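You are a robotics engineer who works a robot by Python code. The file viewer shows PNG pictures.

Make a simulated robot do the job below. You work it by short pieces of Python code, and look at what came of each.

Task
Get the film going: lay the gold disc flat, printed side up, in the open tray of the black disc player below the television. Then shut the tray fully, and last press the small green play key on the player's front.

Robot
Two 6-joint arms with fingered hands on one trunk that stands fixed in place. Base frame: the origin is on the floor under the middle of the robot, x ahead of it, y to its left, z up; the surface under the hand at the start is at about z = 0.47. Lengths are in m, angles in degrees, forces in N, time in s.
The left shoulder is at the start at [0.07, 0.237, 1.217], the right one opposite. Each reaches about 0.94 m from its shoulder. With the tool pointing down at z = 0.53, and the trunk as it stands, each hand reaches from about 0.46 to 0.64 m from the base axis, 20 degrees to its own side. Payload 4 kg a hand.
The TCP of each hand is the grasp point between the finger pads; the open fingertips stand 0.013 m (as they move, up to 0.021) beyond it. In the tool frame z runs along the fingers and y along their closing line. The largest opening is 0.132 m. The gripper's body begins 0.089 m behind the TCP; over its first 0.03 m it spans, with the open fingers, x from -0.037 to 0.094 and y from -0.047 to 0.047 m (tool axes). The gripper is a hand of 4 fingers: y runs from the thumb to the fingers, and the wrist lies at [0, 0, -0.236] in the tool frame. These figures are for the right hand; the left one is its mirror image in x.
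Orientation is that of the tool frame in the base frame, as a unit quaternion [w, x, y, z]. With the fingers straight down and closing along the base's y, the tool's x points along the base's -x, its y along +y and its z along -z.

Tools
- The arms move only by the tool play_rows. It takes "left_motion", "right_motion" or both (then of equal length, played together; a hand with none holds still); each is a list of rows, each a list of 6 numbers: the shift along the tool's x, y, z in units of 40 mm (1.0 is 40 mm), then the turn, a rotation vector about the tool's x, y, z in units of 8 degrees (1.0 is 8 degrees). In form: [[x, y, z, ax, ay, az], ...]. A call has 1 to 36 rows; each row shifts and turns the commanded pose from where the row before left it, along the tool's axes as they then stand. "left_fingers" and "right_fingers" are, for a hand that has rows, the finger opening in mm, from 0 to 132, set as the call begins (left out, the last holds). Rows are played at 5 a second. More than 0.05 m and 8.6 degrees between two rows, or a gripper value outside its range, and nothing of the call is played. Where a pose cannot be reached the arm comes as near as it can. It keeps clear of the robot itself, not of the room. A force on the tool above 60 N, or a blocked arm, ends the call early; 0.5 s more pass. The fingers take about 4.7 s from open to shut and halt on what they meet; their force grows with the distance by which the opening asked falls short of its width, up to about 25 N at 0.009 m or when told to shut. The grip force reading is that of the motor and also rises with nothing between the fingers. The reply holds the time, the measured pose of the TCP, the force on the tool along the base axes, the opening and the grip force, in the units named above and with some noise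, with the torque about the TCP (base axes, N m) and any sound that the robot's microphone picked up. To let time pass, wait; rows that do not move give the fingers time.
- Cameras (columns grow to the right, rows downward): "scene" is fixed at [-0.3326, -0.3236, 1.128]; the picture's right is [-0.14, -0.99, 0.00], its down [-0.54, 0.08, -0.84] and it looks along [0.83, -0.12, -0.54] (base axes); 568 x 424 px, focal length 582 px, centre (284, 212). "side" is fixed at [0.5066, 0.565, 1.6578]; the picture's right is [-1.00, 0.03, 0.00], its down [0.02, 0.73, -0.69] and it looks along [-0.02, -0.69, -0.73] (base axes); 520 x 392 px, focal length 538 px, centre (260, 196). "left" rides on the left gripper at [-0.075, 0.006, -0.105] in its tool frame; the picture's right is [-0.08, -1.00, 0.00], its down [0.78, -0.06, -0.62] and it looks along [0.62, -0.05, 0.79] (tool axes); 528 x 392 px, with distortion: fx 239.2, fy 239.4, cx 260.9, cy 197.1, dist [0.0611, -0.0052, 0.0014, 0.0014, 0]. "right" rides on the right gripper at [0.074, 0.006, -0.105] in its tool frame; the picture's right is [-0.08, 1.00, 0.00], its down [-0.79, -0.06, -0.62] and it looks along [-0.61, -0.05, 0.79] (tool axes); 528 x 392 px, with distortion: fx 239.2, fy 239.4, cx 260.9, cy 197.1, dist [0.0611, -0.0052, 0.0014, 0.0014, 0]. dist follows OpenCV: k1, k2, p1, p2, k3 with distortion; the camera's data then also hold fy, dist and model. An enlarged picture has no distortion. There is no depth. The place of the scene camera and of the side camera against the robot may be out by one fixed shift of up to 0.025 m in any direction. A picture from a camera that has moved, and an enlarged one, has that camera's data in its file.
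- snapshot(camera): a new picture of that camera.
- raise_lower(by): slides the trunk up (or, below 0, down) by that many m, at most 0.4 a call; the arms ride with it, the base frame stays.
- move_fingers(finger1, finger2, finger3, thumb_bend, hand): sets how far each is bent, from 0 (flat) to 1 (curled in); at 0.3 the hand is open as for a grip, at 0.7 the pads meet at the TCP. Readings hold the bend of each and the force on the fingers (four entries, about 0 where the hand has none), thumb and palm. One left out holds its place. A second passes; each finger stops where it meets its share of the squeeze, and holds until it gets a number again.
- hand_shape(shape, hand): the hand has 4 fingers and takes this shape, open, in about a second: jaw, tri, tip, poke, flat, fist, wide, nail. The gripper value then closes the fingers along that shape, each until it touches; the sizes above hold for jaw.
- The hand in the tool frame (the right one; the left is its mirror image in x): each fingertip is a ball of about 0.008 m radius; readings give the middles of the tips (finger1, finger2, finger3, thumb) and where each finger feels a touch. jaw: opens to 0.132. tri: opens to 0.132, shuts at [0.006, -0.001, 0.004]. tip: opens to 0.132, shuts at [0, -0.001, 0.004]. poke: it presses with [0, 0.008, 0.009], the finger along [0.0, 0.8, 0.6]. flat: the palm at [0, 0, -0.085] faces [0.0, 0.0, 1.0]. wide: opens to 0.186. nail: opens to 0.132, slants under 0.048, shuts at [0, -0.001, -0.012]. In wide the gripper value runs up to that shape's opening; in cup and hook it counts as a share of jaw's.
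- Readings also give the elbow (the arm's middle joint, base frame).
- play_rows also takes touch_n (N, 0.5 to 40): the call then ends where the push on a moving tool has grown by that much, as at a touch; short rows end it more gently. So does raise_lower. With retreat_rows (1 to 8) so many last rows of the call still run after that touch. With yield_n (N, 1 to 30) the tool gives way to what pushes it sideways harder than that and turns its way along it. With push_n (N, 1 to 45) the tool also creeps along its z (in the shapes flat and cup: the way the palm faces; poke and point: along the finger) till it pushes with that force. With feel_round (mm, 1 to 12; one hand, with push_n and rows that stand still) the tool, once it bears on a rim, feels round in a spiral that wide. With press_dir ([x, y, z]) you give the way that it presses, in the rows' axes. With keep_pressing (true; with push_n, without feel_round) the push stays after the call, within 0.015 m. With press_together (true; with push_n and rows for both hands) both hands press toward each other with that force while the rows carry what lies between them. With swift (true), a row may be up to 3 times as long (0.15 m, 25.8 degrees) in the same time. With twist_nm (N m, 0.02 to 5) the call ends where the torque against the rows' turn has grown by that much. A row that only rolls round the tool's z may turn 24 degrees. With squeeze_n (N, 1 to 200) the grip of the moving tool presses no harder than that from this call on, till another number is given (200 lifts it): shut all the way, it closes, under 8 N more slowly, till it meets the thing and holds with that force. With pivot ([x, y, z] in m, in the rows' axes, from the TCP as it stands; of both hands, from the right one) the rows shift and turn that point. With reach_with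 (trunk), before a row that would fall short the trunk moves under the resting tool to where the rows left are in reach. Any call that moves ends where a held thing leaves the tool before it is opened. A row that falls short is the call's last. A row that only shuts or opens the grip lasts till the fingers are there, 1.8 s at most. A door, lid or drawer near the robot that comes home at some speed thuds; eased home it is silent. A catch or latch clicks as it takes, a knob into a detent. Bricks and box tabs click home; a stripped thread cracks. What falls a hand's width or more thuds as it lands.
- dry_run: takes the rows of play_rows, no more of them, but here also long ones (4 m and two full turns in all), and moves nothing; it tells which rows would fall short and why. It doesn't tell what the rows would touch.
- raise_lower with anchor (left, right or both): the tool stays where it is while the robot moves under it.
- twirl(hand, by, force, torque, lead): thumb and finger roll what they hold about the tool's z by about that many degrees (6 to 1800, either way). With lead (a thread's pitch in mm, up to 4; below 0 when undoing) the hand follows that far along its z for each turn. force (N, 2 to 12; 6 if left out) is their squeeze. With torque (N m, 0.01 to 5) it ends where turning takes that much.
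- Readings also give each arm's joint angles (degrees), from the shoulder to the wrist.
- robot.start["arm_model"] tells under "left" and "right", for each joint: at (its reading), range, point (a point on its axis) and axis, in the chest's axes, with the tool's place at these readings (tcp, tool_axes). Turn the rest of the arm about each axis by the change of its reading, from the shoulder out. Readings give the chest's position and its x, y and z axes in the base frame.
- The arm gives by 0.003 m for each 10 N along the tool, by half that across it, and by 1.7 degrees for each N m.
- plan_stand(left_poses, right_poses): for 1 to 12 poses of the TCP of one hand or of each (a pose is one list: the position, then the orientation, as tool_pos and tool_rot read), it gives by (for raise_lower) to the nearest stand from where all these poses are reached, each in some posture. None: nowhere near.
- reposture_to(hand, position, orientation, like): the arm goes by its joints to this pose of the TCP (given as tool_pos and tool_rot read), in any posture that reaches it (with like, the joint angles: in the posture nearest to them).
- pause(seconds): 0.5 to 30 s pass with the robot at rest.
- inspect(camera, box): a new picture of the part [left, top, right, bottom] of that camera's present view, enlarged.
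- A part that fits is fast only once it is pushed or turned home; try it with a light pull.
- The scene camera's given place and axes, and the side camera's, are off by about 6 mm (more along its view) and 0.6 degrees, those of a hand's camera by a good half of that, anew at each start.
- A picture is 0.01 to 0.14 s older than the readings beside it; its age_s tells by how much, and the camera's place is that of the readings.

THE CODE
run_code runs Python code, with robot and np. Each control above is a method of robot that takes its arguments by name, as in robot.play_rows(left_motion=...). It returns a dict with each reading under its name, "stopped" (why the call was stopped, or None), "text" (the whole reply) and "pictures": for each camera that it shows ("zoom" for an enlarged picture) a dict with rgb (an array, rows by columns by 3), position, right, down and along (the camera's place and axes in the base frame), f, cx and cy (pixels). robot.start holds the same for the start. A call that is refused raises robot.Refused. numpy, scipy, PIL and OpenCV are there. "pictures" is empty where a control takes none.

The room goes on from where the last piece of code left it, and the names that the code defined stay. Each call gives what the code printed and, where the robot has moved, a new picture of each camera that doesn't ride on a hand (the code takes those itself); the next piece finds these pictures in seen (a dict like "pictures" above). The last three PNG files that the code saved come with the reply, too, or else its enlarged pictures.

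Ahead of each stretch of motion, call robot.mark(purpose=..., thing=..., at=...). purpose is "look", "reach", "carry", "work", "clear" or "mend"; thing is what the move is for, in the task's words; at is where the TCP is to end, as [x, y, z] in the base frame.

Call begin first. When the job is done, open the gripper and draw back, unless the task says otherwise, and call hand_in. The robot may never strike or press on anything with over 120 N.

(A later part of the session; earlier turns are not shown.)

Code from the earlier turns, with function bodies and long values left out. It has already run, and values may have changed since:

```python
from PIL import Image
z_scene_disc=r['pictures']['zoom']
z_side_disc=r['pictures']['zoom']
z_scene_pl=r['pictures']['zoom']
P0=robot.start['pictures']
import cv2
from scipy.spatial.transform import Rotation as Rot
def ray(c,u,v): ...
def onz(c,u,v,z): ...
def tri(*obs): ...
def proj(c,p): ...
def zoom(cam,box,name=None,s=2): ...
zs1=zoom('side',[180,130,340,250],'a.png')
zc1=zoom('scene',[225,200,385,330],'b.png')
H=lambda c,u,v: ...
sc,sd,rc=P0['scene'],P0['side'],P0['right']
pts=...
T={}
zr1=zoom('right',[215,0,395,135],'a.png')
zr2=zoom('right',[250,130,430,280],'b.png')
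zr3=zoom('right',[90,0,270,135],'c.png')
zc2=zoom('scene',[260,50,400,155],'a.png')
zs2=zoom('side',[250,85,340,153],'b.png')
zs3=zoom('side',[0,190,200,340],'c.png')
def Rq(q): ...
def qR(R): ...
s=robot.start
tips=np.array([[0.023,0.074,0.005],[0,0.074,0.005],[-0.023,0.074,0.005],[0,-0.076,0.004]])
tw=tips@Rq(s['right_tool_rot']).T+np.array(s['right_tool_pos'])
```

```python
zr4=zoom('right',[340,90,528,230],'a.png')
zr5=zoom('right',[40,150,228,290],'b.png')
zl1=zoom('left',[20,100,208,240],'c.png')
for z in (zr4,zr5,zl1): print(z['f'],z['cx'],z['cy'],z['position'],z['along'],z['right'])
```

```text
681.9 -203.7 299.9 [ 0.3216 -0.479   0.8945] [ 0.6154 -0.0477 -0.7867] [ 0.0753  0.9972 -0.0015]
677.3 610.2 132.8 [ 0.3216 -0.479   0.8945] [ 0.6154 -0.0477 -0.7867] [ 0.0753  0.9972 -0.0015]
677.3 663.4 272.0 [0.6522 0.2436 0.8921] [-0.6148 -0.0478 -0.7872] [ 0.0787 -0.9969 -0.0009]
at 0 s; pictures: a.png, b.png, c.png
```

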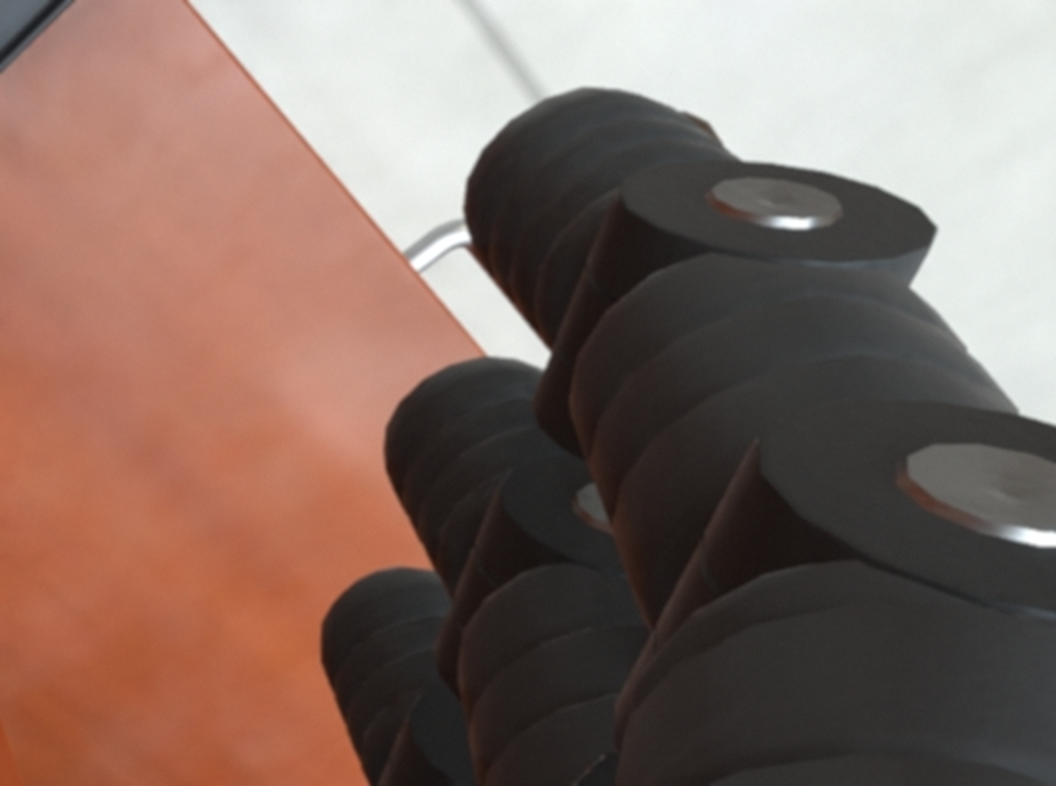

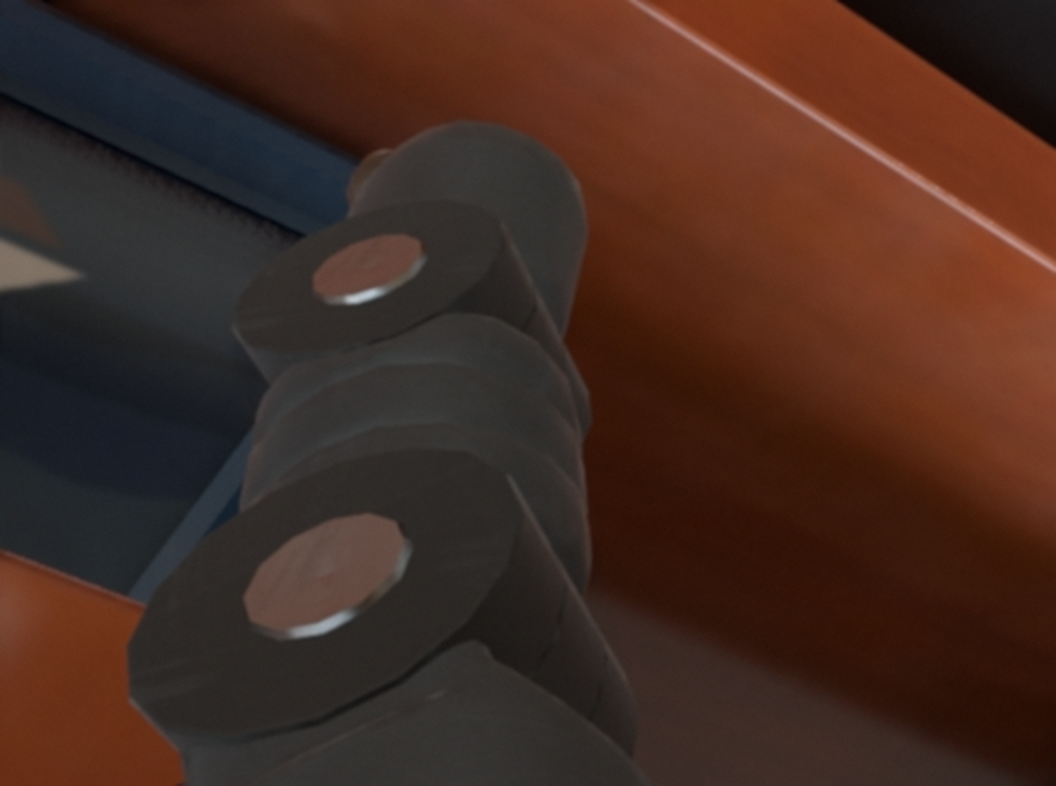

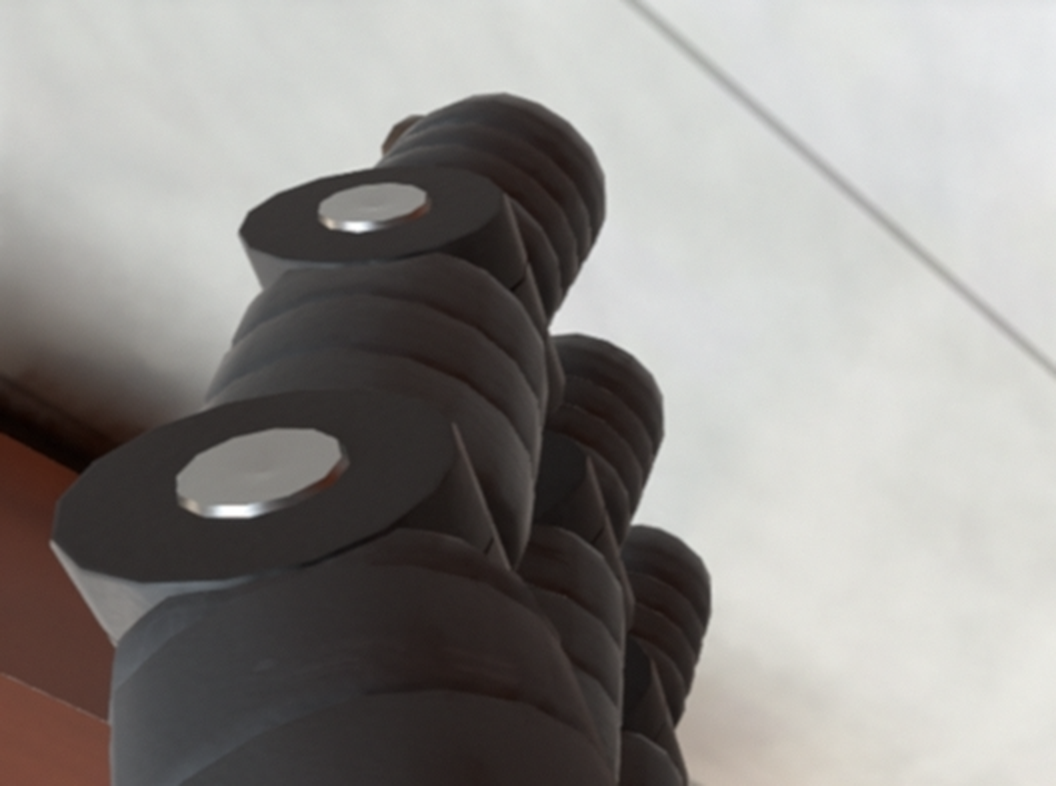

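```python
from scipy.optimize import least_squares
def corr(c,dp,dr):
    # dp, dr in camera axes
    B=np.stack([c['right'],c['down'],c['along']],1).astype(float)
    B2=B@Rot.from_rotvec(dr).as_matrix()
    o=dict(c); o['position']=np.array(c['position'])+B@dp; o['right'],o['down'],o['along']=B2.T
    return o
def camname(c):
    for k in ('scene','side'):
        if np.allclose(c['position'],P0[k]['position']): return k
    return c.get('hand','right')
obs={k:list(v) for k,v in pts.items()}
obs['pl top left'].append(H(zr2,369,187)); obs['pl bot left'].append(H(zr2,348,108))
obs['div BR'].append(H(zr2,409,310)); obs['div BL'].append(H(zr2,463,353)); obs['div TL'].append(H(zr2,563,645)); obs['div TR'].append(H(zr2,493,595))
obs['open'].append(H(zr3,336,89)); obs['bezel TL front'].append(H(zr1,923,421))
obs['bezel TL back']=[H(zr1,886,456),H(zs1,663,685),H(zc1,138,507)]
obs['slot TL']=[H(zs1,414,504),H(zc1,452,229),H(zr2,304,113)]
obs['slot TR']=[H(zs1,646,327),H(zc1,912,422),H(zr3,783,520)]
obs['slot BL']=[H(zs1,415,543),H(zc1,453,310),H(zr2,298,80)]
obs['slot BR']=[H(zs1,645,372),H(zc1,905,505),H(zr3,794,490)]
obs['disp TL']=[H(zs1,676,312),H(zc1,974,461),H(zr3,721,457)]
obs['disp BL']=[H(zs1,676,344),H(zc1,968,526),H(zr3,732,439)]
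del obs['disc']
known=[(tw[0],H(zc2,193,722),2),(tw[3],H(zc2,992,600),2),(tw[0],H(zs2,624,651),3),(tw[1],H(zs2,514,653),3),(tw[2],H(zs2,405,655),3),
(tw[0],H(zr4,592,194),5),(tw[1],H(zr4,491,447),5),(tw[2],H(zr4,413,648),5),(tw[3],H(zr5,472,221),5)]
names=list(obs); X0=np.array([tri(*obs[k])[0] for k in names])
same_z=[['pl bot left','pl bot right','div BL','div BR','post BL','post BR','div2 BR'],['pl top left','pl top right'],['play','open'],['bezel TL front','bezel TR front','bezel TR back','bezel TL back'],['bezel BL front','bezel BR front'],['div TL','div TR'],['slot TL','slot TR'],['slot BL','slot BR']]
vert=[('div BL','div TL'),('div BR','div TR'),('pl top left','pl bot left'),('pl top right','pl bot right')]
def unpack(x):
    return {k:(x[6*i:6*i+3],x[6*i+3:6*i+6]) for i,k in enumerate(['scene','side','right'])},x[18:21],dict(zip(names,x[21:].reshape(-1,3)))
def res(x,verbose=False):
    D,sh,X=unpack(x); r=[]
    for k in names:
        for c,u,v in obs[k]:
            n=camname(c); e=(proj(corr(c,*D[n]),X[k])[0]-[u,v]); r+=list(e/0.8)
            if verbose and np.abs(e).max()>1: print(k,n,e)
    for p,(c,u,v),sg in known:
        n=camname(c); e=proj(corr(c,*D[n]),p)[0]-[u,v]; r+=list(e/sg)
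        if verbose: print('tip',n,e)
    for g in same_z:
        z=np.array([X[k][2] for k in g]); r+=list((z-z.mean())/0.0005)
    for a,b in vert: r+=list((X[a]-X[b])[:2]/0.0005)
    for k in ('scene','side'):
        B=np.stack([P0[k]['right'],P0[k]['down'],P0[k]['along']],1)
        r+=list((D[k][0]-B.T@sh)/[0.005,0.005,0.01]); r+=list(D[k][1]/np.radians(.5))
    r+=list(sh/0.012); r+=list(D['right'][0]/[.003,.003,.006]); r+=list(D['right'][1]/np.radians(.3))
    return np.array(r)
sol=least_squares(res,np.r_[np.zeros(21),X0.ravel()],x_scale=0.01)
D,sh,X=unpack(sol.x); res(sol.x,True); print(sol.cost,sh)
for k in D: print(k,D[k][0],np.degrees(D[k][1]))
cov=np.linalg.inv(sol.jac.T@sol.jac); sdv=np.sqrt(np.diag(cov))[21:].reshape(-1,3)
for k,e in zip(names,sdv): print(k,X[k],e)
def C(c): return corr(c,*D[camname(c)])
```

```text
pl top left side [-0.2805 -1.036 ]
pl bot left right [0.2686 1.1663]
pl top right scene [1.0494 0.2702]
post BR scene [-0.5833  1.1101]
slot TL right [0.7537 1.2767]
slot BL side [0.2327 1.5477]
tip scene [-2.5974 -1.6122]
tip scene [ 2.1239 -0.0694]
tip side [-0.8644 -0.2968]
tip side [-0.0443 -0.4504]
tip side [ 0.2509 -0.6036]
tip right [-3.6106 -0.7114]
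tip right [-1.263  -1.7001]
tip right [-0.3074 -3.0358]
tip right [ 2.0566 -0.9969]
31.80411704344952 [-0.0092  0.0154  0.0009]
scene [-0.016   0.0058 -0.0206] [-0.012   0.4391  0.5466]
side [ 0.0091  0.0113 -0.0094] [-0.3947 -0.3155 -0.1793]
right [-0.0071  0.0002  0.0086] [-0.0992 -0.0398 -0.0486]
pl top left [ 0.5476 -0.4223  0.5241] [0.0013 0.0009 0.0017]
pl bot left [ 0.5473 -0.4222  0.471 ] [0.0013 0.0009 0.002 ]
pl top right [ 0.2805 -0.6902  0.5243] [0.0012 0.0016 0.0018]
pl bot right [ 0.2803 -0.6904  0.4714] [0.0012 0.0016 0.0021]
play [ 0.3003 -0.6618  0.4981] [0.0012 0.0014 0.0019]
open [ 0.3283 -0.6332  0.498 ] [0.001  0.0012 0.0019]
bezel TL front [ 0.4152 -0.3364  0.5075] [0.0009 0.0009 0.0016]
bezel BL front [ 0.4146 -0.3359  0.4862] [0.0011 0.001  0.0017]
bezel TR front [ 0.3149 -0.4373  0.5073] [0.0009 0.0008 0.0016]
bezel BR front [ 0.3138 -0.4369  0.486 ] [0.001  0.0008 0.0017]
bezel TR back [ 0.322  -0.4442  0.5074] [0.0009 0.0008 0.0016]
div BL [ 0.6634 -0.3703  0.4712] [0.0018 0.0013 0.0021]
div BR [ 0.6391 -0.3948  0.471 ] [0.0017 0.0011 0.0021]
div TL [ 0.6634 -0.3702  0.6246] [0.0017 0.0012 0.0013]
div TR [ 0.6389 -0.3949  0.6242] [0.0016 0.001  0.0013]
post BL [ 0.2674 -0.7659  0.4711] [0.0015 0.0021 0.0021]
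post BR [ 0.2403 -0.7931  0.4712] [0.0015 0.0022 0.0021]
div2 BR [1.0401 0.003  0.4712] [0.0042 0.0037 0.0021]
bezel TL back [ 0.4226 -0.3435  0.5072] [0.0009 0.0009 0.0016]
slot TL [ 0.5263 -0.4426  0.5123] [0.0012 0.0008 0.0017]
slot TR [ 0.4202 -0.5489  0.5122] [0.0009 0.0008 0.0017]
slot BL [ 0.527  -0.4427  0.4843] [0.0013 0.0009 0.0019]
slot BR [ 0.4202 -0.549   0.4839] [0.001  0.0009 0.0019]
disp TL [ 0.4057 -0.562   0.5087] [0.0009 0.0008 0.0018]
disp BL [ 0.4059 -0.5625  0.4867] [0.001  0.0009 0.0019]
at 0 s; pictures: none, as the robot has not moved
```

```python
A=np.array([1,1,0])/2**.5; B=np.array([1,-1,0])/2**.5; Z=np.array([0,0,1.])
def F(p): p=np.array(p); return np.stack([p@A,p@B,p@Z],-1)
def W(a,b,z): return a*A+b*B+z*Z
for k in names: print(k,F(X[k]))
def fitc(P):
    P=np.array(P)[:,:2]; s=np.linalg.lstsq(np.c_[2*P,np.ones(len(P))],(P**2).sum(1),rcond=None)[0]
    r=np.sqrt(s[2]+s[0]**2+s[1]**2); return s[:2],r,np.linalg.norm(P-s[:2],axis=1)-r
def onb(c,u,v,b):
    o,d=ray(c,u,v); return o+d*(b-o@B)/(d@B)
HC=lambda c,u,v:H(C(c),u,v)
z0=0.471
print('hole',onz(C(z_scene_disc),253.5,215.5,z0+.002),F(onz(C(z_scene_disc),253.5,215.5,z0+.002)))
print(fitc([onz(C(z_scene_disc),u,v,z0+.002) for u,v in [(110,222),(268,150),(395,210),(240,287),(150,176),(360,168),(140,265),(350,262)]]))
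print(fitc([onz(C(z_side_disc),u,v,z0+.002) for u,v in [(137,269),(180,289),(220,293),(300,274),(350,239),(380,193),(389,150),(374,105)]]))
print('front edge',[F(onz(*HC(zc1,u,v),z0)) for u,v in [(0,532),(110,588),(625,846)]],[F(onz(*HC(sc,u,v),z0)) for u,v in [(222,456),(0,346),(1050,845)]],[F(onz(*HC(zs1,u,v),z0)) for u,v in [(1038,409),(600,780)]],F(onz(*HC(zr2,847,3),z0)))
bs=F(X['div TL'])[1]
print('shelf1 top',F(onb(*HC(sc,336,218),bs)),F(onb(*HC(sc,915,407),bs)),F(onb(*HC(zs3,740,166),bs)),'bot',F(onb(*HC(zs3,500,398),bs)))
print('shelf2 top',F(onb(*HC(sc,970,192),bs)),F(onb(*HC(zs3,0,307),bs)),'bot',F(onb(*HC(sc,850,216),bs)),F(onb(*HC(zs3,0,397),bs)))
zd=zoom('scene',[185,146,245,191],'a.png')
zt=zoom('scene',[270,235,365,306],'b.png')
zt2=zoom('side',[240,180,326,245],'c.png')
```

```text
pl top left [0.0886 0.6858 0.5241]
pl bot left [0.0885 0.6856 0.471 ]
pl top right [-0.2897  0.6864  0.5243]
pl bot right [-0.29    0.6864  0.4714]
play [-0.2556  0.6803  0.4981]
open [-0.2156  0.6799  0.498 ]
bezel TL front [0.0557 0.5314 0.5075]
bezel BL front [0.0556 0.5307 0.4862]
bezel TR front [-0.0866  0.5319  0.5073]
bezel BR front [-0.0871  0.5308  0.486 ]
bezel TR back [-0.0864  0.5418  0.5074]
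div BL [0.2073 0.7309 0.4712]
div BR [0.1728 0.7311 0.471 ]
div TL [0.2074 0.7309 0.6246]
div TR [0.1725 0.731  0.6242]
post BL [-0.3525  0.7307  0.4711]
post BR [-0.3909  0.7308  0.4712]
div2 BR [0.7376 0.7333 0.4712]
bezel TL back [0.0559 0.5417 0.5072]
slot TL [0.0592 0.6852 0.5123]
slot TR [-0.091   0.6853  0.5122]
slot BL [0.0596 0.6856 0.4843]
slot BR [-0.0911  0.6853  0.4839]
disp TL [-0.1106  0.6843  0.5087]
disp BL [-0.1107  0.6848  0.4867]
hole [ 0.8837 -0.3236  0.473 ] [0.396  0.8537 0.473 ]
(array([ 0.8835, -0.3234]), np.float64(0.05989604566547518), array([-0.0002,  0.0001, -0.0002,  0.0007,  0.0001,  0.0001, -0.0003,
       -0.0004]))
(array([ 0.8871, -0.3222]), np.float64(0.060655955265962805), array([-0.0005,  0.0002,  0.0003,  0.0003,  0.    , -0.0008, -0.0001,
        0.0005]))
front edge [array([0.1095, 0.5444, 0.471 ]), array([0.0701, 0.5442, 0.471 ]), array([-0.0952,  0.5446,  0.471 ])] [array([0.3987, 0.5439, 0.471 ]), array([0.7945, 0.5413, 0.471 ]), array([-0.4225,  0.5662,  0.471 ])] [array([-0.2087,  0.5449,  0.471 ]), array([0.0903, 0.5447, 0.471 ])] [0.1885 0.5453 0.471 ]
shelf1 top [0.397  0.7309 0.6652] [-0.2281  0.7309  0.6642] [0.3549 0.7309 0.6643] bot [0.4976 0.7309 0.6248]
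shelf2 top [-0.2383  0.7309  0.8393] [0.6563 0.7309 0.8418] bot [-0.1558  0.7309  0.8019] [0.6718 0.7309 0.8014]
at 0 s; pictures: a.png, b.png, c.png
```

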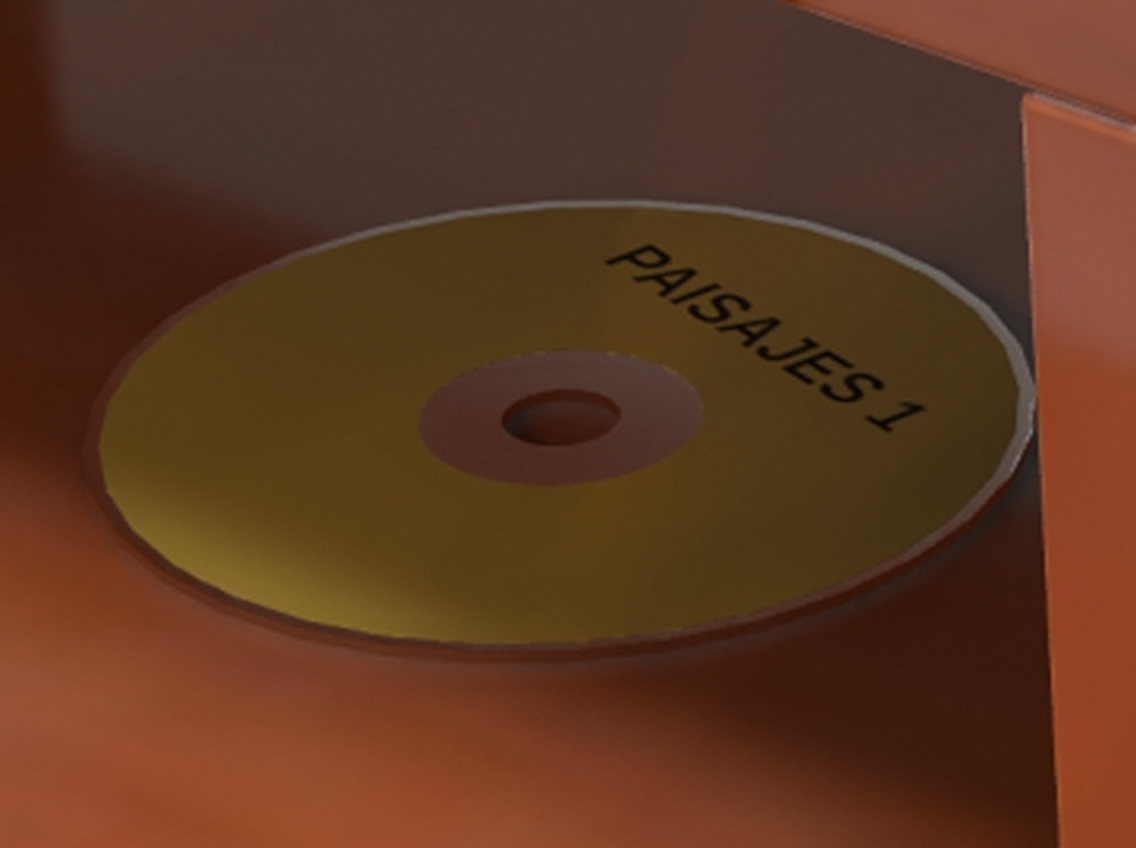

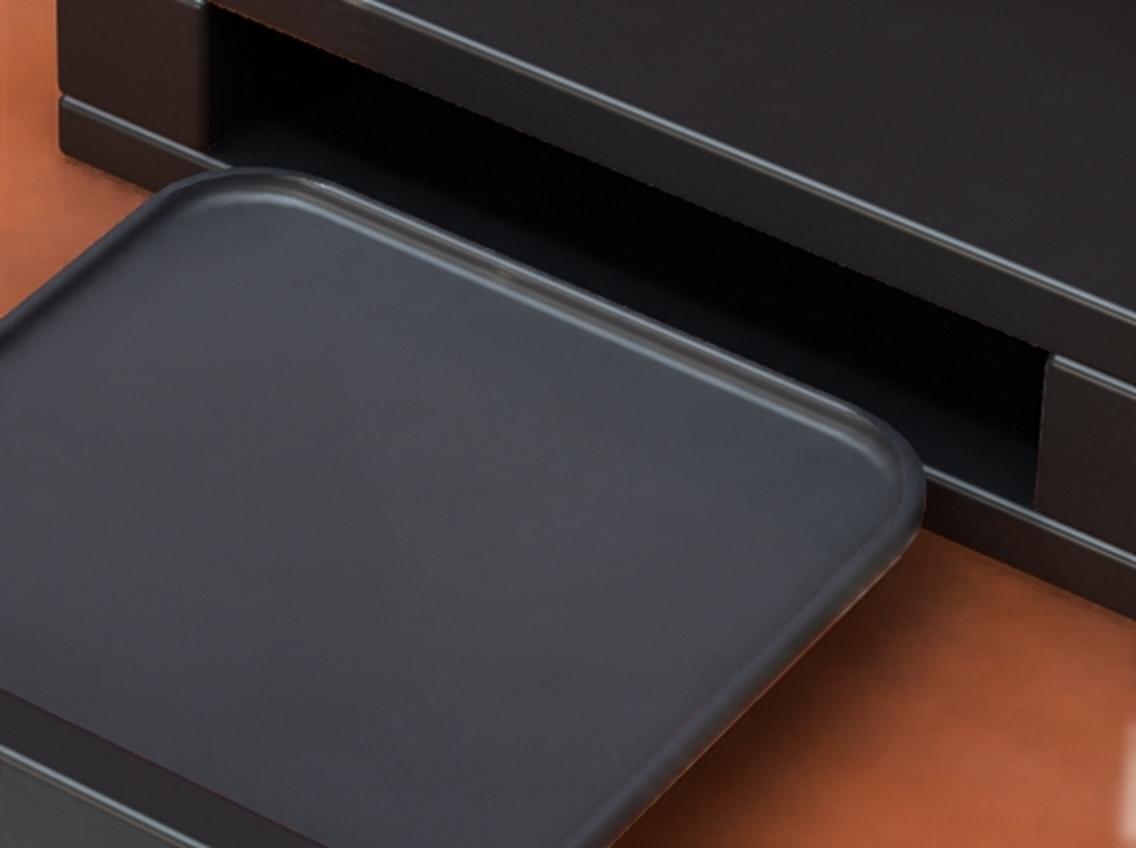

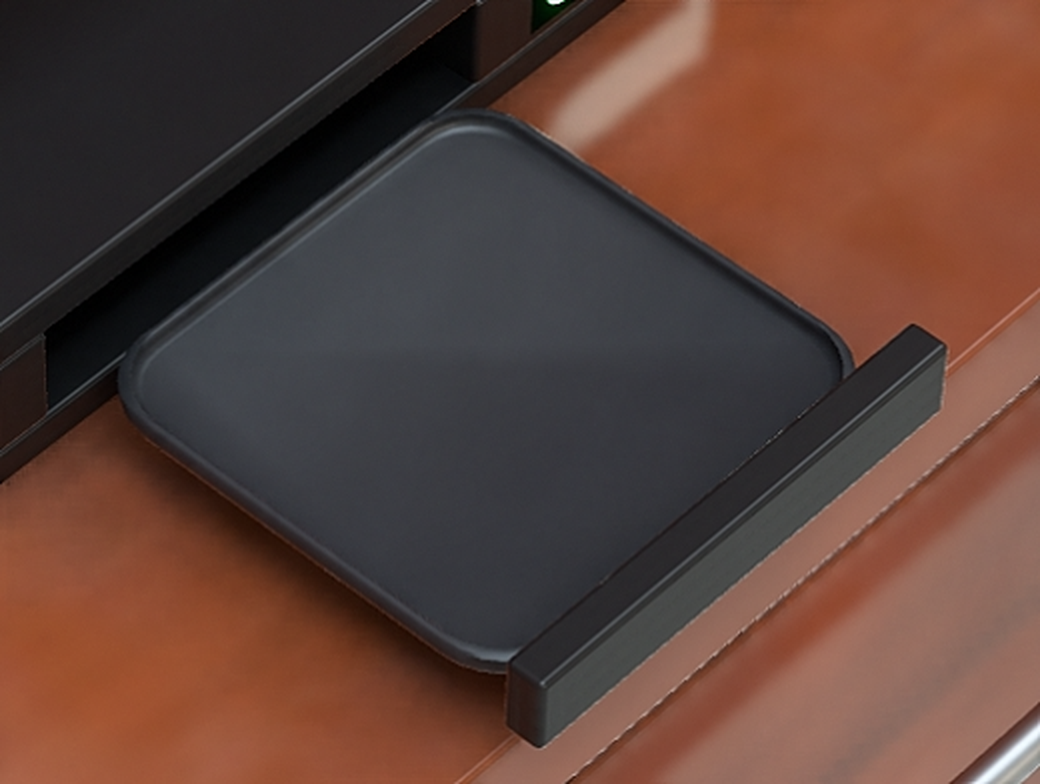

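```python
for z in (0.490,0.493,0.496,0.499):
    print('z',z)
    print(' rc  right/left/back/front outer',[F(onz(*HC(zr1,u,v),z))[:2] for u,v in [(280,250),(660,641),(280,667),(650,212)]])
    print(' scene left outer,back outer,right inner',[F(onz(*HC(zt,u,v),z))[:2] for u,v in [(70,264),(600,297),(740,672)]])
    print(' side right outer, back outer, left inner',[F(onz(*HC(zt2,u,v),z))[:2] for u,v in [(690,233),(290,228),(290,540)]])
print('handle1',F(tri(HC(sc,497,722),HC(sd,585,539))[0]),tri(HC(sc,489,720),HC(sd,585,539))[1])
bh=F(tri(HC(sc,489,720),HC(sd,585,539))[0])[1]
print('handle2',F(onb(*HC(sc,275,600),bh)),F(onb(*HC(sc,60,476),bh)))
AM=robot.start['arm_model']
def fk(q,side='right',chest=np.array([0,0,1.2166])):
    m=AM[side]; R=np.eye(3); t=np.zeros(3); P=[]
    for i in range(7):
        p=np.array(m['point'][i]); ax=np.array(m['axis'][i]); P.append(R@p+t+chest)
        if np.linalg.norm(ax)<.5: continue
        Ri=Rot.from_rotvec(ax/np.linalg.norm(ax)*np.radians(q[i]-m['at'][i])).as_matrix()
        t=t+R@(p-Ri@p); R=R@Ri
    return R@np.array(m['tcp'])+t+chest, R@np.array(m['tool_axes']).T, np.array(P)
def ik(p,R,q0,cz,side='right'):
    idx=[0,1,3,4,5,6]; rg=np.array(AM[side]['range'])[idx]
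    def f(x):
        q=np.zeros(7); q[idx]=x; pp,RR,_=fk(q,side,np.array([0,0,cz]))
        return np.r_[(pp-p)*1000,np.degrees(Rot.from_matrix(RR.T@R).as_rotvec())*3]
    s=least_squares(f,np.clip(np.array(q0,float)[idx],rg[:,0]+.01,rg[:,1]-.01),bounds=(rg[:,0],rg[:,1]))
    q=np.zeros(7); q[idx]=s.x; return q,np.linalg.norm(s.fun)
def ori(yaw,pitch,roll=0):
    y,p=np.radians([yaw,pitch]); f=np.cos(y)*B+np.sin(y)*A
    z=f*np.cos(p)-Z*np.sin(p); yy=f*np.sin(p)+Z*np.cos(p)
    return np.stack([np.cross(yy,z),yy,z],1)@Rot.from_rotvec([0,0,np.radians(roll)]).as_matrix()
from scipy.spatial.transform import Slerp
q=np.array(s['right_joint angles']); p=np.array(s['right_tool_pos']); R=Rq(s['right_tool_rot']); cz=1.2166
for nm,p2,R2,cz2 in [('pre',W(.35,.68,.92),ori(15,30),1.2166),('low',W(.35,.68,.52),ori(15,30),.8166),('disc',W(.395,.845,.485),ori(15,30),.8166),('edge',W(.27,.56,.485),ori(15,30),.8166),('pinch',W(.26,.52,.472),ori(20,0),.8166),('place',W(-.093,.595,.508),ori(70,10),.8166),('slide',W(-.02,.612,.505),ori(60,35),.8166),('push',W(-.015,.51,.5),ori(20,45),.8166),('pushed',W(-.015,.68,.5),ori(10,35),.8166),('key',W(-.2556,.67,.5),ori(0,30),.8166)]:
    sl=Slerp([0,1],Rot.from_matrix([R,R2])); em=0; j5=[]
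    for t in np.linspace(0,1,11)[1:]:
        q,e=ik(p+(p2-p)*t,sl(t).as_matrix(),q,cz+(cz2-cz)*t); em=max(em,e); j5.append(q[5])
    p,R,cz=p2,R2,cz2; P=fk(q,'right',np.array([0,0,cz]))[2]
    print(nm,q.round(0),round(em,1),'elbow',F(P[3]).round(3),'wrist',F(P[5]).round(3),np.round([min(j5),max(j5)]))
z_=zoom('side',[240,10,380,115],'a.png')
z_=zoom('side',[120,290,256,392],'b.png')
```

```text
z 0.49
 rc  right/left/back/front outer [array([-0.0842,  0.6077]), array([0.0564, 0.609 ]), array([-0.0188,  0.6834]), array([-0.0235,  0.5454])]
 scene left outer,back outer,right inner [array([0.0541, 0.6423]), array([-0.0159,  0.683 ]), array([-0.0797,  0.622 ])]
 side right outer, back outer, left inner [array([-0.085 ,  0.6087]), array([-0.0186,  0.6803]), array([0.0532, 0.6119])]
z 0.493
 rc  right/left/back/front outer [array([-0.0844,  0.6075]), array([0.0551, 0.6087]), array([-0.0195,  0.6825]), array([-0.0241,  0.5456])]
 scene left outer,back outer,right inner [array([0.0517, 0.6391]), array([-0.018 ,  0.6797]), array([-0.0815,  0.6189])]
 side right outer, back outer, left inner [array([-0.0828,  0.607 ]), array([-0.0166,  0.6784]), array([0.055 , 0.6102])]
z 0.496
 rc  right/left/back/front outer [array([-0.0846,  0.6072]), array([0.0538, 0.6085]), array([-0.0202,  0.6817]), array([-0.0248,  0.5459])]
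 scene left outer,back outer,right inner [array([0.0493, 0.636 ]), array([-0.0201,  0.6764]), array([-0.0833,  0.6159])]
 side right outer, back outer, left inner [array([-0.0806,  0.6053]), array([-0.0146,  0.6765]), array([0.0568, 0.6085])]
z 0.499
 rc  right/left/back/front outer [array([-0.0849,  0.607 ]), array([0.0526, 0.6082]), array([-0.0209,  0.6809]), array([-0.0255,  0.5461])]
 scene left outer,back outer,right inner [array([0.0469, 0.6329]), array([-0.0222,  0.673 ]), array([-0.0851,  0.6128])]
 side right outer, back outer, left inner [array([-0.0784,  0.6036]), array([-0.0126,  0.6746]), array([0.0587, 0.6067])]
handle1 [0.028  0.5203 0.3411] [0.0002, 0.0002]
handle2 [0.315  0.516  0.3422] [0.6885 0.516  0.3417]
pre [ 23. -17.   0.  94. -45. -63.  29.] 0.0 elbow [0.069 0.258 0.913] wrist [0.297 0.482 1.038] [-82. -63.]
low [ 23. -17.   0.  94. -45. -63.  29.] 0.0 elbow [0.069 0.258 0.513] wrist [0.297 0.482 0.638] [-63. -63.]
disc [ 48.  -2.   0.  48. -40. -47.  45.] 0.0 elbow [0.093 0.411 0.6  ] wrist [0.342 0.647 0.603] [-62. -47.]
edge [ -2. -23.   0. 119. -35. -58.  15.] 31.2 elbow [-0.004  0.133  0.486] wrist [0.182 0.395 0.605] [-60. -51.]
pinch [ -19.  -23.    0.  107. -139.  -14.  117.] 37.5 elbow [-0.072  0.064  0.494] wrist [0.148 0.324 0.45 ] [-52. -11.]
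place [ -66.   77.    0.  101. -120.  -68.  172.] 69.5 elbow [-0.409  0.419  0.755] wrist [-0.283  0.499  0.446] [-68.  -9.]
slide [-59.  90.   0. 133. -42. -59. 111.] 90.8 elbow [-0.36   0.482  0.79 ] wrist [-0.111  0.433  0.559] [-66. -56.]
push [-61.  89.   0. 144. -25. -70. 119.] 81.8 elbow [-0.366  0.475  0.785] wrist [-0.102  0.375  0.591] [-71. -63.]
pushed [-42. 101.   0. 133.   4. -71. 121.] 57.0 elbow [-0.317  0.515  0.847] wrist [-0.049  0.489  0.636] [-78. -70.]
key [-66.  87.   0. 124. -25. -98. 138.] 84.6 elbow [-0.374  0.466  0.781] wrist [-0.166  0.443  0.509] [-98. -75.]
at 0 s; pictures: a.png, b.png
```

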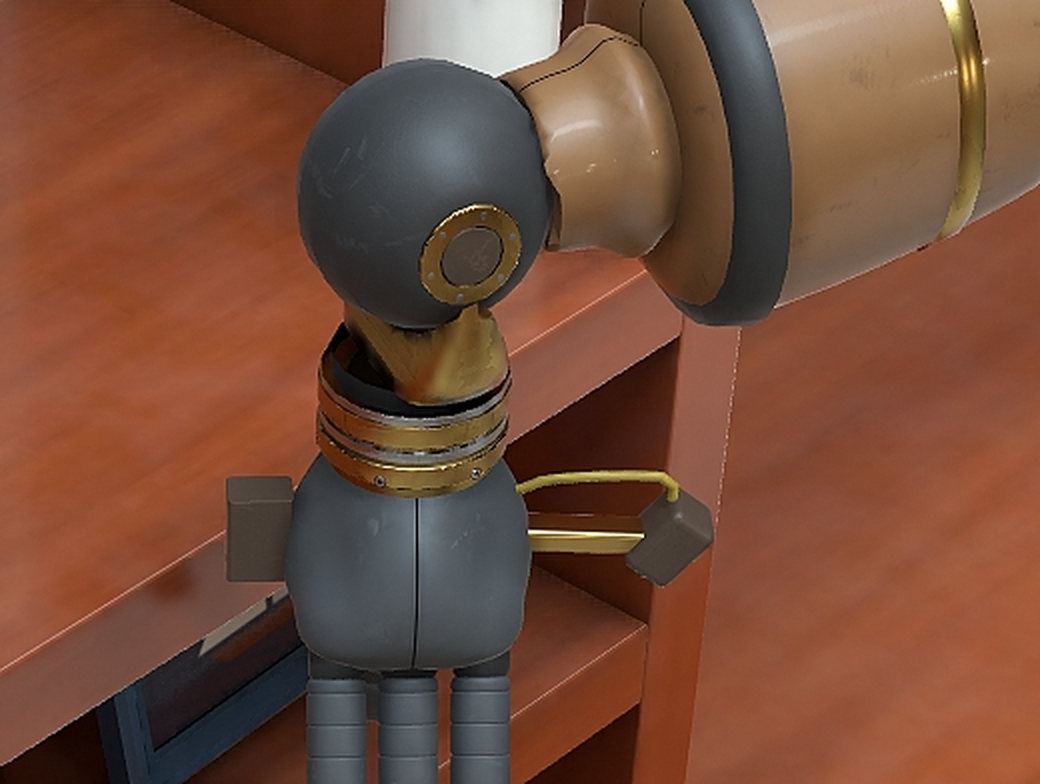

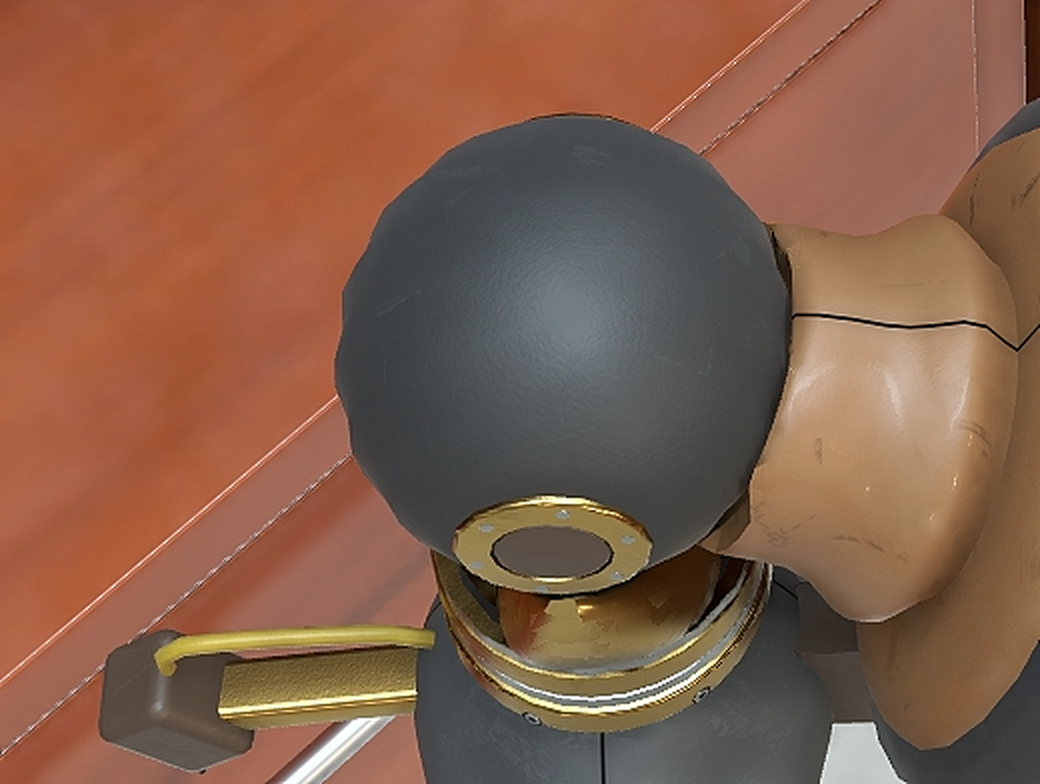

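```python
boxes={'ledge':([-1.5,.5445,0],[1.5,1.1,.471]),'shelf1':([-.39,.731,.6245],[1.5,1.1,.665]),'shelf2':([-.39,.731,.801],[1.5,1.1,.842]),
'div':([.1725,.731,.471],[.2075,1.1,.6245]),'post':([-.391,.731,.471],[-.3525,1.1,.84]),'player':([-.29,.6855,.471],[.0886,.95,.5243]),
'tray':([-.0835,.545,.486],[.0525,.68,.494]),'bezel':([-.087,.531,.486],[.056,.542,.5075]),'handle':([-.4,.51,.335],[.7,.545,.35]),'vase':([-.42,.74,.84],[-.25,.9,1.1])}
def hand_spheres(tp):
    S=[]
    for i,t in enumerate(np.array(tp)):
        sg=1 if i<3 else -1; base=np.array([t[0],sg*.033,-.09]); nm=['f1','f2','f3','th'][i]
        S.append((nm+'tip',t,.008 if i<3 else .0095))
        for u in (.25,.5,.75): S.append((nm,t+(base-t)*u+[0,sg*.012*np.sin(np.pi*u)**2,0],.0105))
    for z in (-.108,-.125):
        for an in np.arange(8)*np.pi/4: S.append(('body',np.array([.02*np.clip(1.2*np.cos(an),-1,1),.027*np.clip(1.2*np.sin(an),-1,1),z]),.021))
    S+=[('cam',np.array([.079,.006,-.113]),.019),('box',np.array([-.048,0,-.112]),.016),('box',np.array([-.048,0,-.138]),.016),('neck',np.array([0,0,-.16]),.035),('neck',np.array([0,0,-.19]),.033),('wrist',np.array([0,0,-.236]),.041)]
    return S
def clear(p,R,tp,q=None,cz=None):
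    S=[(n,p+R@c,r) for n,c,r in hand_spheres(tp)]
    if q is not None:
        P=fk(q,'right',np.array([0,0,cz]))[2]
        for u in (.3,.5,.75,1): S.append(('fore',P[5]+(P[3]-P[5])*u,.065))
    out={}
    for n,c,r in S:
        c=F(c)
        for k,(lo,hi) in boxes.items():
            d=np.linalg.norm(c-np.clip(c,lo,hi))-r
            out[n+'-'+k]=min(out.get(n+'-'+k,9),d)
    return out
def seg(p0,R0,way,step=.03,ang=7.):
    out=[]
    for w in way:
        p1,R1=w[:2]; st=w[2] if len(w)>2 else step
        n=max(1,int(np.ceil(max(np.linalg.norm(p1-p0)/st,np.degrees(Rot.from_matrix(R0.T@R1).magnitude())/ang))))
        sl=Slerp([0,1],Rot.from_matrix([R0,R1]))
        out+=[(p0+(p1-p0)*t,sl(t).as_matrix()) for t in np.linspace(0,1,n+1)[1:]]; p0,R0=p1,R1
    return out
def rows_of(p0,R0,poses):
    rows=[]
    for p1,R1 in poses:
        rows.append([float(v) for v in np.r_[R0.T@(p1-p0)/.04,np.degrees(Rot.from_matrix(R0.T@R1).as_rotvec())/8]]); p0,R0=p1,R1
    return rows
def check(poses,q,cz,tp,n=6):
    worst={};em=0;Q=[]
    for p,R in poses:
        q,e=ik(p,R,q,cz); em=max(em,e);Q.append(q)
        for k,d in clear(p,R,tp,q,cz).items(): worst[k]=min(worst.get(k,9),d)
    print('n',len(poses),'ikerr',round(em,1),'q',q.round(0),'min',np.min(Q,0).round(0),'max',np.max(Q,0).round(0)); print('   ',[(k,round(float(d)*1000,1)) for k,d in sorted(worst.items(),key=lambda x:x[1])[:n]])
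    return q
tp_d=[[.023,.024,.01],[0,.024,.01],[-.023,.002,.002],[0,-.003,.002]]
tp_s=[[.023,.009,.005],[0,.009,.005],[-.023,.009,.005],[0,-.011,.004]]
q=np.array(s['right_joint angles']); p=np.array(s['right_tool_pos']); R=Rq(s['right_tool_rot'])
pre=(W(.31,.68,.86),ori(28,24,35))
poses=seg(p,R,[pre]); q=check(poses,q,1.2166,tips)
print(robot.dry_run(right_motion=rows_of(p,R,poses))['text'])
p,R=pre[0]-[0,0,.34],pre[1]
for nm,p2,R2,cz2,tp in [('over',W(.38,.85,.505),ori(22,24,35),.8766,tp_d),('disc',W(.38,.85,.493),ori(22,24,35),.8766,tp_d),('edge',W(.21,.56,.493),ori(45,24,35),.8766,tp_d),('pinch',W(.19,.52,.472),ori(45,0),.8766,tp_s),('lift',W(.17,.52,.55),ori(45,0),1.02,tp_s),('over',W(-.097,.59,.55),ori(65,10),1.02,tp_s),('place',W(-.097,.59,.508),ori(65,10),1.02,tp_s),('slide',W(-.02,.612,.51),ori(55,30,35),1.02,tp_d),('push',W(-.015,.51,.51),ori(30,40,35),1.02,tp_d),('pushed',W(-.015,.67,.51),ori(15,35,35),1.02,tp_d),('key',W(-.24,.665,.51),ori(15,35,35),1.02,tp_d)]:
    print(nm); q=check(seg(p,R,[(p2,R2)]),q,cz2,tp); p,R=p2,R2
```

```text
n 22 ikerr 0.0 q [ 10.  -7.   0. 100. -27. -46.  56.] min [-13.  -7.   0. 100. -27. -82. -67.] max [ 10.  66.   0. 113.  69. -46.  56.]
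    [('f3tip-shelf2', 37.4), ('th-shelf2', 48.3), ('thtip-shelf2', 49.0), ('f2tip-shelf2', 50.0), ('f3-shelf2', 51.4), ('f1tip-shelf2', 62.9)]
every row is in reach
right fingertips at the last pose, as now bent (base frame): [[0.727, -0.295, 0.925], [0.716, -0.311, 0.913], [0.705, -0.328, 0.901], [0.693, -0.215, 0.802]]
over
n 7 ikerr 0.0 q [ 41.   1.   0.  50. -39. -33.  79.] min [ 14.  -5.   0.  50. -39. -45.  59.] max [ 41.   1.   0.  94. -28. -33.  79.]
    [('cam-shelf1', 7.1), ('f3tip-ledge', 14.6), ('th-ledge', 18.9), ('body-shelf1', 19.5), ('thtip-ledge', 21.4), ('neck-shelf1', 21.9)]
disc
n 1 ikerr 0.0 q [ 41.   1.   0.  47. -41. -31.  82.] min [ 41.   1.   0.  47. -41. -31.  82.] max [ 41.   1.   0.  47. -41. -31.  82.]
    [('f3tip-ledge', 2.6), ('th-ledge', 6.9), ('thtip-ledge', 9.4), ('body-ledge', 18.9), ('f3-ledge', 19.8), ('cam-shelf1', 20.7)]
edge
n 12 ikerr 0.0 q [-18.   3.   0. 123.   1. -40.  38.] min [-18.   1.   0.  59. -34. -42.  38.] max [ 34.   3.   0. 123.   1. -34.  74.]
    [('f3tip-ledge', 2.6), ('th-ledge', 6.9), ('thtip-ledge', 9.4), ('body-ledge', 18.9), ('f3-ledge', 19.8), ('cam-shelf1', 21.1)]
pinch
n 7 ikerr 0.0 q [-28.  -1.   0. 111.  -3.   7.   2.] min [-28.  -1.   0. 111. -10. -33. -31.] max [-20.   1.   0. 123.  35.   7.  33.]
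    [('thtip-ledge', -5.8), ('f3tip-ledge', 2.7), ('th-ledge', 7.2), ('f2tip-ledge', 9.0), ('f3-ledge', 16.3), ('f1tip-ledge', 20.1)]
lift
n 3 ikerr 0.0 q [-27.   2.   0.  99.   3.  18.  -1.] min [-27.   0.   0.  86.   0.  18.  -1.] max [-22.   2.   0.  99.   3.  26.   0.]
    [('thtip-ledge', 17.4), ('th-ledge', 28.1), ('f3tip-ledge', 28.3), ('f2tip-ledge', 33.7), ('box-bezel', 42.0), ('f3-ledge', 42.1)]
over
n 10 ikerr 0.0 q [-51.  56.   0.  89.  27.  45.  19.] min [-51.   8.   0.  89.   5.  18.   2.] max [-29.  56.   0. 102.  27.  45.  19.]
    [('th-bezel', 2.1), ('body-bezel', 13.7), ('th-tray', 17.0), ('thtip-bezel', 24.2), ('body-tray', 32.6), ('thtip-tray', 35.0)]
place
n 2 ikerr 0.0 q [-42.  47.   0.  80.  10.  47.  28.] min [-47.  47.   0.  80.  10.  46.  24.] max [-42.  51.   0.  84.  18.  47.  28.]
    [('th-ledge', 0.5), ('thtip-tray', 2.4), ('body-ledge', 8.2), ('f1tip-tray', 14.0), ('f2tip-tray', 15.3), ('thtip-ledge', 16.0)]
slide
n 7 ikerr 0.0 q [-42.  52.   0. 103.  73.   4.   7.] min [-45.  48.   0.  84.  14.   4.   7.] max [-42.  52.   0. 103.  73.  41.  36.]
    [('th-tray', -4.4), ('f3tip-tray', -3.0), ('thtip-tray', 1.5), ('th-bezel', 4.9), ('th-ledge', 7.1), ('body-ledge', 13.6)]
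push
n 4 ikerr 0.0 q [-46.  27.   0. 124. 159.  37. -90.] min [-46.  27.   0. 110. 143.  11. -90.] max [-45.  49.   0. 124. 159.  37. -63.]
    [('thtip-bezel', -9.5), ('f3tip-bezel', -7.1), ('th-bezel', -6.9), ('f3tip-tray', -3.0), ('f2tip-bezel', 3.1), ('thtip-tray', 3.4)]
pushed
n 6 ikerr 0.0 q [-26.  32.   0. 108. 160.  44. -80.] min [-43.  29.   0. 108. 159.  38. -87.] max [-26.  32.   0. 122. 160.  44. -80.]
    [('thtip-bezel', -9.5), ('f2tip-player', -8.0), ('f3tip-bezel', -8.0), ('th-bezel', -5.6), ('f3tip-tray', -2.6), ('f1tip-player', -1.1)]
key
n 8 ikerr 3.2 q [-66.  72.   0. 102. 129.  43.  -1.] min [-66.  38.   0. 102. 129.  39. -73.] max [-30.  72.   0. 109. 159.  43.  -1.]
    [('f2tip-player', -8.0), ('f3tip-tray', -2.6), ('f1tip-player', -1.1), ('thtip-tray', 3.3), ('th-tray', 6.5), ('thtip-player', 6.8)]
at 0 s; pictures: scene, side
```

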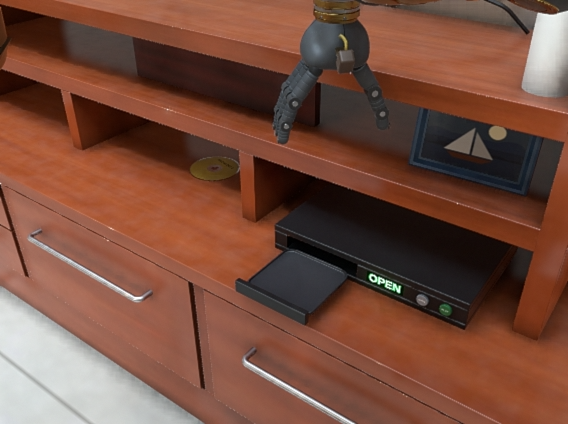

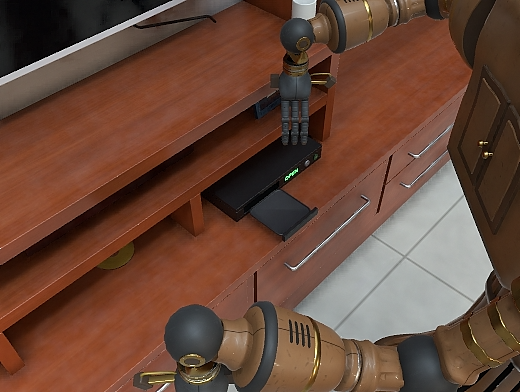

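```python
cur=robot.start
cmd=[np.array(cur['right_tool_pos']),Rq(cur['right_tool_rot'])]
def show(r):
    global cur; cur=r
    p=np.array(r['right_tool_pos']);R=Rq(r['right_tool_rot'])
    print('t',r['time'],'stopped',r['stopped'],'F(tcp)',F(p),'err',F(p-cmd[0]),np.degrees(Rot.from_matrix(cmd[1].T@R).as_rotvec()).round(2))
    print('  force',F(r['right_wrist_force']).round(1),'tq',r['right_wrist_torque'],'open',r['right_opening'],'grip',r['right_grip_force'],'ff',r['right_finger forces'],'bend',r['right_bend'],'q',r['right_joint angles'],'chest',r['chest position'])
    ex={k:v for k,v in r.items() if k not in robot.start}
    if ex: print('  extra',ex)
def meas(): return np.array(cur['right_tool_pos']),Rq(cur['right_tool_rot'])
def play(poses,**kw):
    r=robot.play_rows(right_motion=rows_of(cmd[0],cmd[1],poses),**kw)
    cmd[0],cmd[1]=poses[-1][0].copy(),poses[-1][1].copy(); show(r); return r
def trunk(by,**kw):
    r=robot.raise_lower(by=by,**kw)
    if 'anchor' not in kw: cmd[0]=cmd[0]+[0,0,by]
    show(r); return r
robot.mark(purpose='reach',thing='gold disc',at=list(W(.38,.85,.491)))
r=play(seg(*cmd,[pre]),right_fingers=25)
if not r['stopped']:
    r=trunk(-.34); print(r['text'])
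h1=robot.snapshot(camera='right')['pictures']['right']; Image.fromarray(h1['rgb']).resize((1056,784),Image.LANCZOS).save('a.png')
```

```text
t 5.0 stopped None F(tcp) [0.3111 0.6796 0.8601] err [ 0.0011 -0.0004  0.0001] [-0.   -0.27  0.16]
  force [-0.4  0.2 -0.4] tq [0.04, 0.0, 0.0] open 0.0255 grip 0.0 ff [0.0, 0.1, 0.1, 0.0, 0.1, 0.1] bend [0.63, 0.63, 0.63, 0.62] q [9.9, -6.8, 0.0, 99.9, -27.3, -46.5, 56.0] chest [-0.0, -0.0005, 1.2166]
  extra {"right joints allow a turn about the tool's z of": [110.0, -220.0]}
t 9.6 stopped None F(tcp) [0.3094 0.6795 0.5216] err [-0.0006 -0.0005  0.0016] [ 0.02 -0.14  0.11]
  force [0.1 0.4 0.5] tq [-0.03, 0.0, 0.0] open 0.0255 grip 0.0 ff [0.1, 0.1, 0.0, 0.0, 0.0, 0.0] bend [0.63, 0.63, 0.63, 0.62] q [10.0, -6.7, 0.0, 100.0, -27.2, -46.6, 55.8] chest [0.0005, 0.0006, 0.8773]
time: 9.6
left_tool_pos: [0.5787, 0.2375, 0.4481]
left_tool_rot: [0.0, 0.0, 1.0, 0.0]
left_wrist_force: [-0.4, 1.0, -0.8]
left_wrist_torque: [0.0, 0.01, -0.02]
left_opening: 0.1319
left_grip_force: 0.1
left_shape: jaw
left_bend: [0.3, 0.3, 0.3, 0.3]
left_finger forces: [0.0, 0.1, 0.0, 0.1, 0.0, 0.0]
left_fingertips: [[-0.023, 0.0746, 0.0057], [-0.0001, 0.0739, 0.0042], [0.0231, 0.0734, 0.0053], [0.0003, -0.0767, 0.0045]]
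left_joint angles: [26.2, 0.1, 0.0, 88.9, 0.0, -115.1, 90.0]
left_elbow: [0.2564, 0.2342, 0.5682]
right_tool_pos: [0.6993, -0.2617, 0.5216]
right_tool_rot: [0.32, 0.794, 0.272, 0.44]
right_wrist_force: [0.4, -0.2, 0.5]
right_wrist_torque: [-0.03, 0.0, 0.0]
right_opening: 0.0255
right_grip_force: 0.0
right_shape: jaw
right_bend: [0.63, 0.63, 0.63, 0.62]
right_finger forces: [0.1, 0.1, 0.0, 0.0, 0.0, 0.0]
right_fingertips: [[0.0229, 0.0201, 0.0053], [-0.0005, 0.02, 0.0051], [-0.0227, 0.0198, 0.0047], [-0.0007, -0.0224, 0.0032]]
right_joint angles: [10.0, -6.7, 0.0, 100.0, -27.2, -46.6, 55.8]
right_elbow: [0.1644, -0.1971, 0.53]
trunk travel left (down, up): [-0.359, 0.581]
chest position: [0.0005, 0.0006, 0.8773]
chest axes: [[1.0, 0.0002, -0.0003], [-0.0002, 1.0, 0.0], [0.0003, 0.0, 1.0]]
at 10 s; pictures: scene, side, a.png
```

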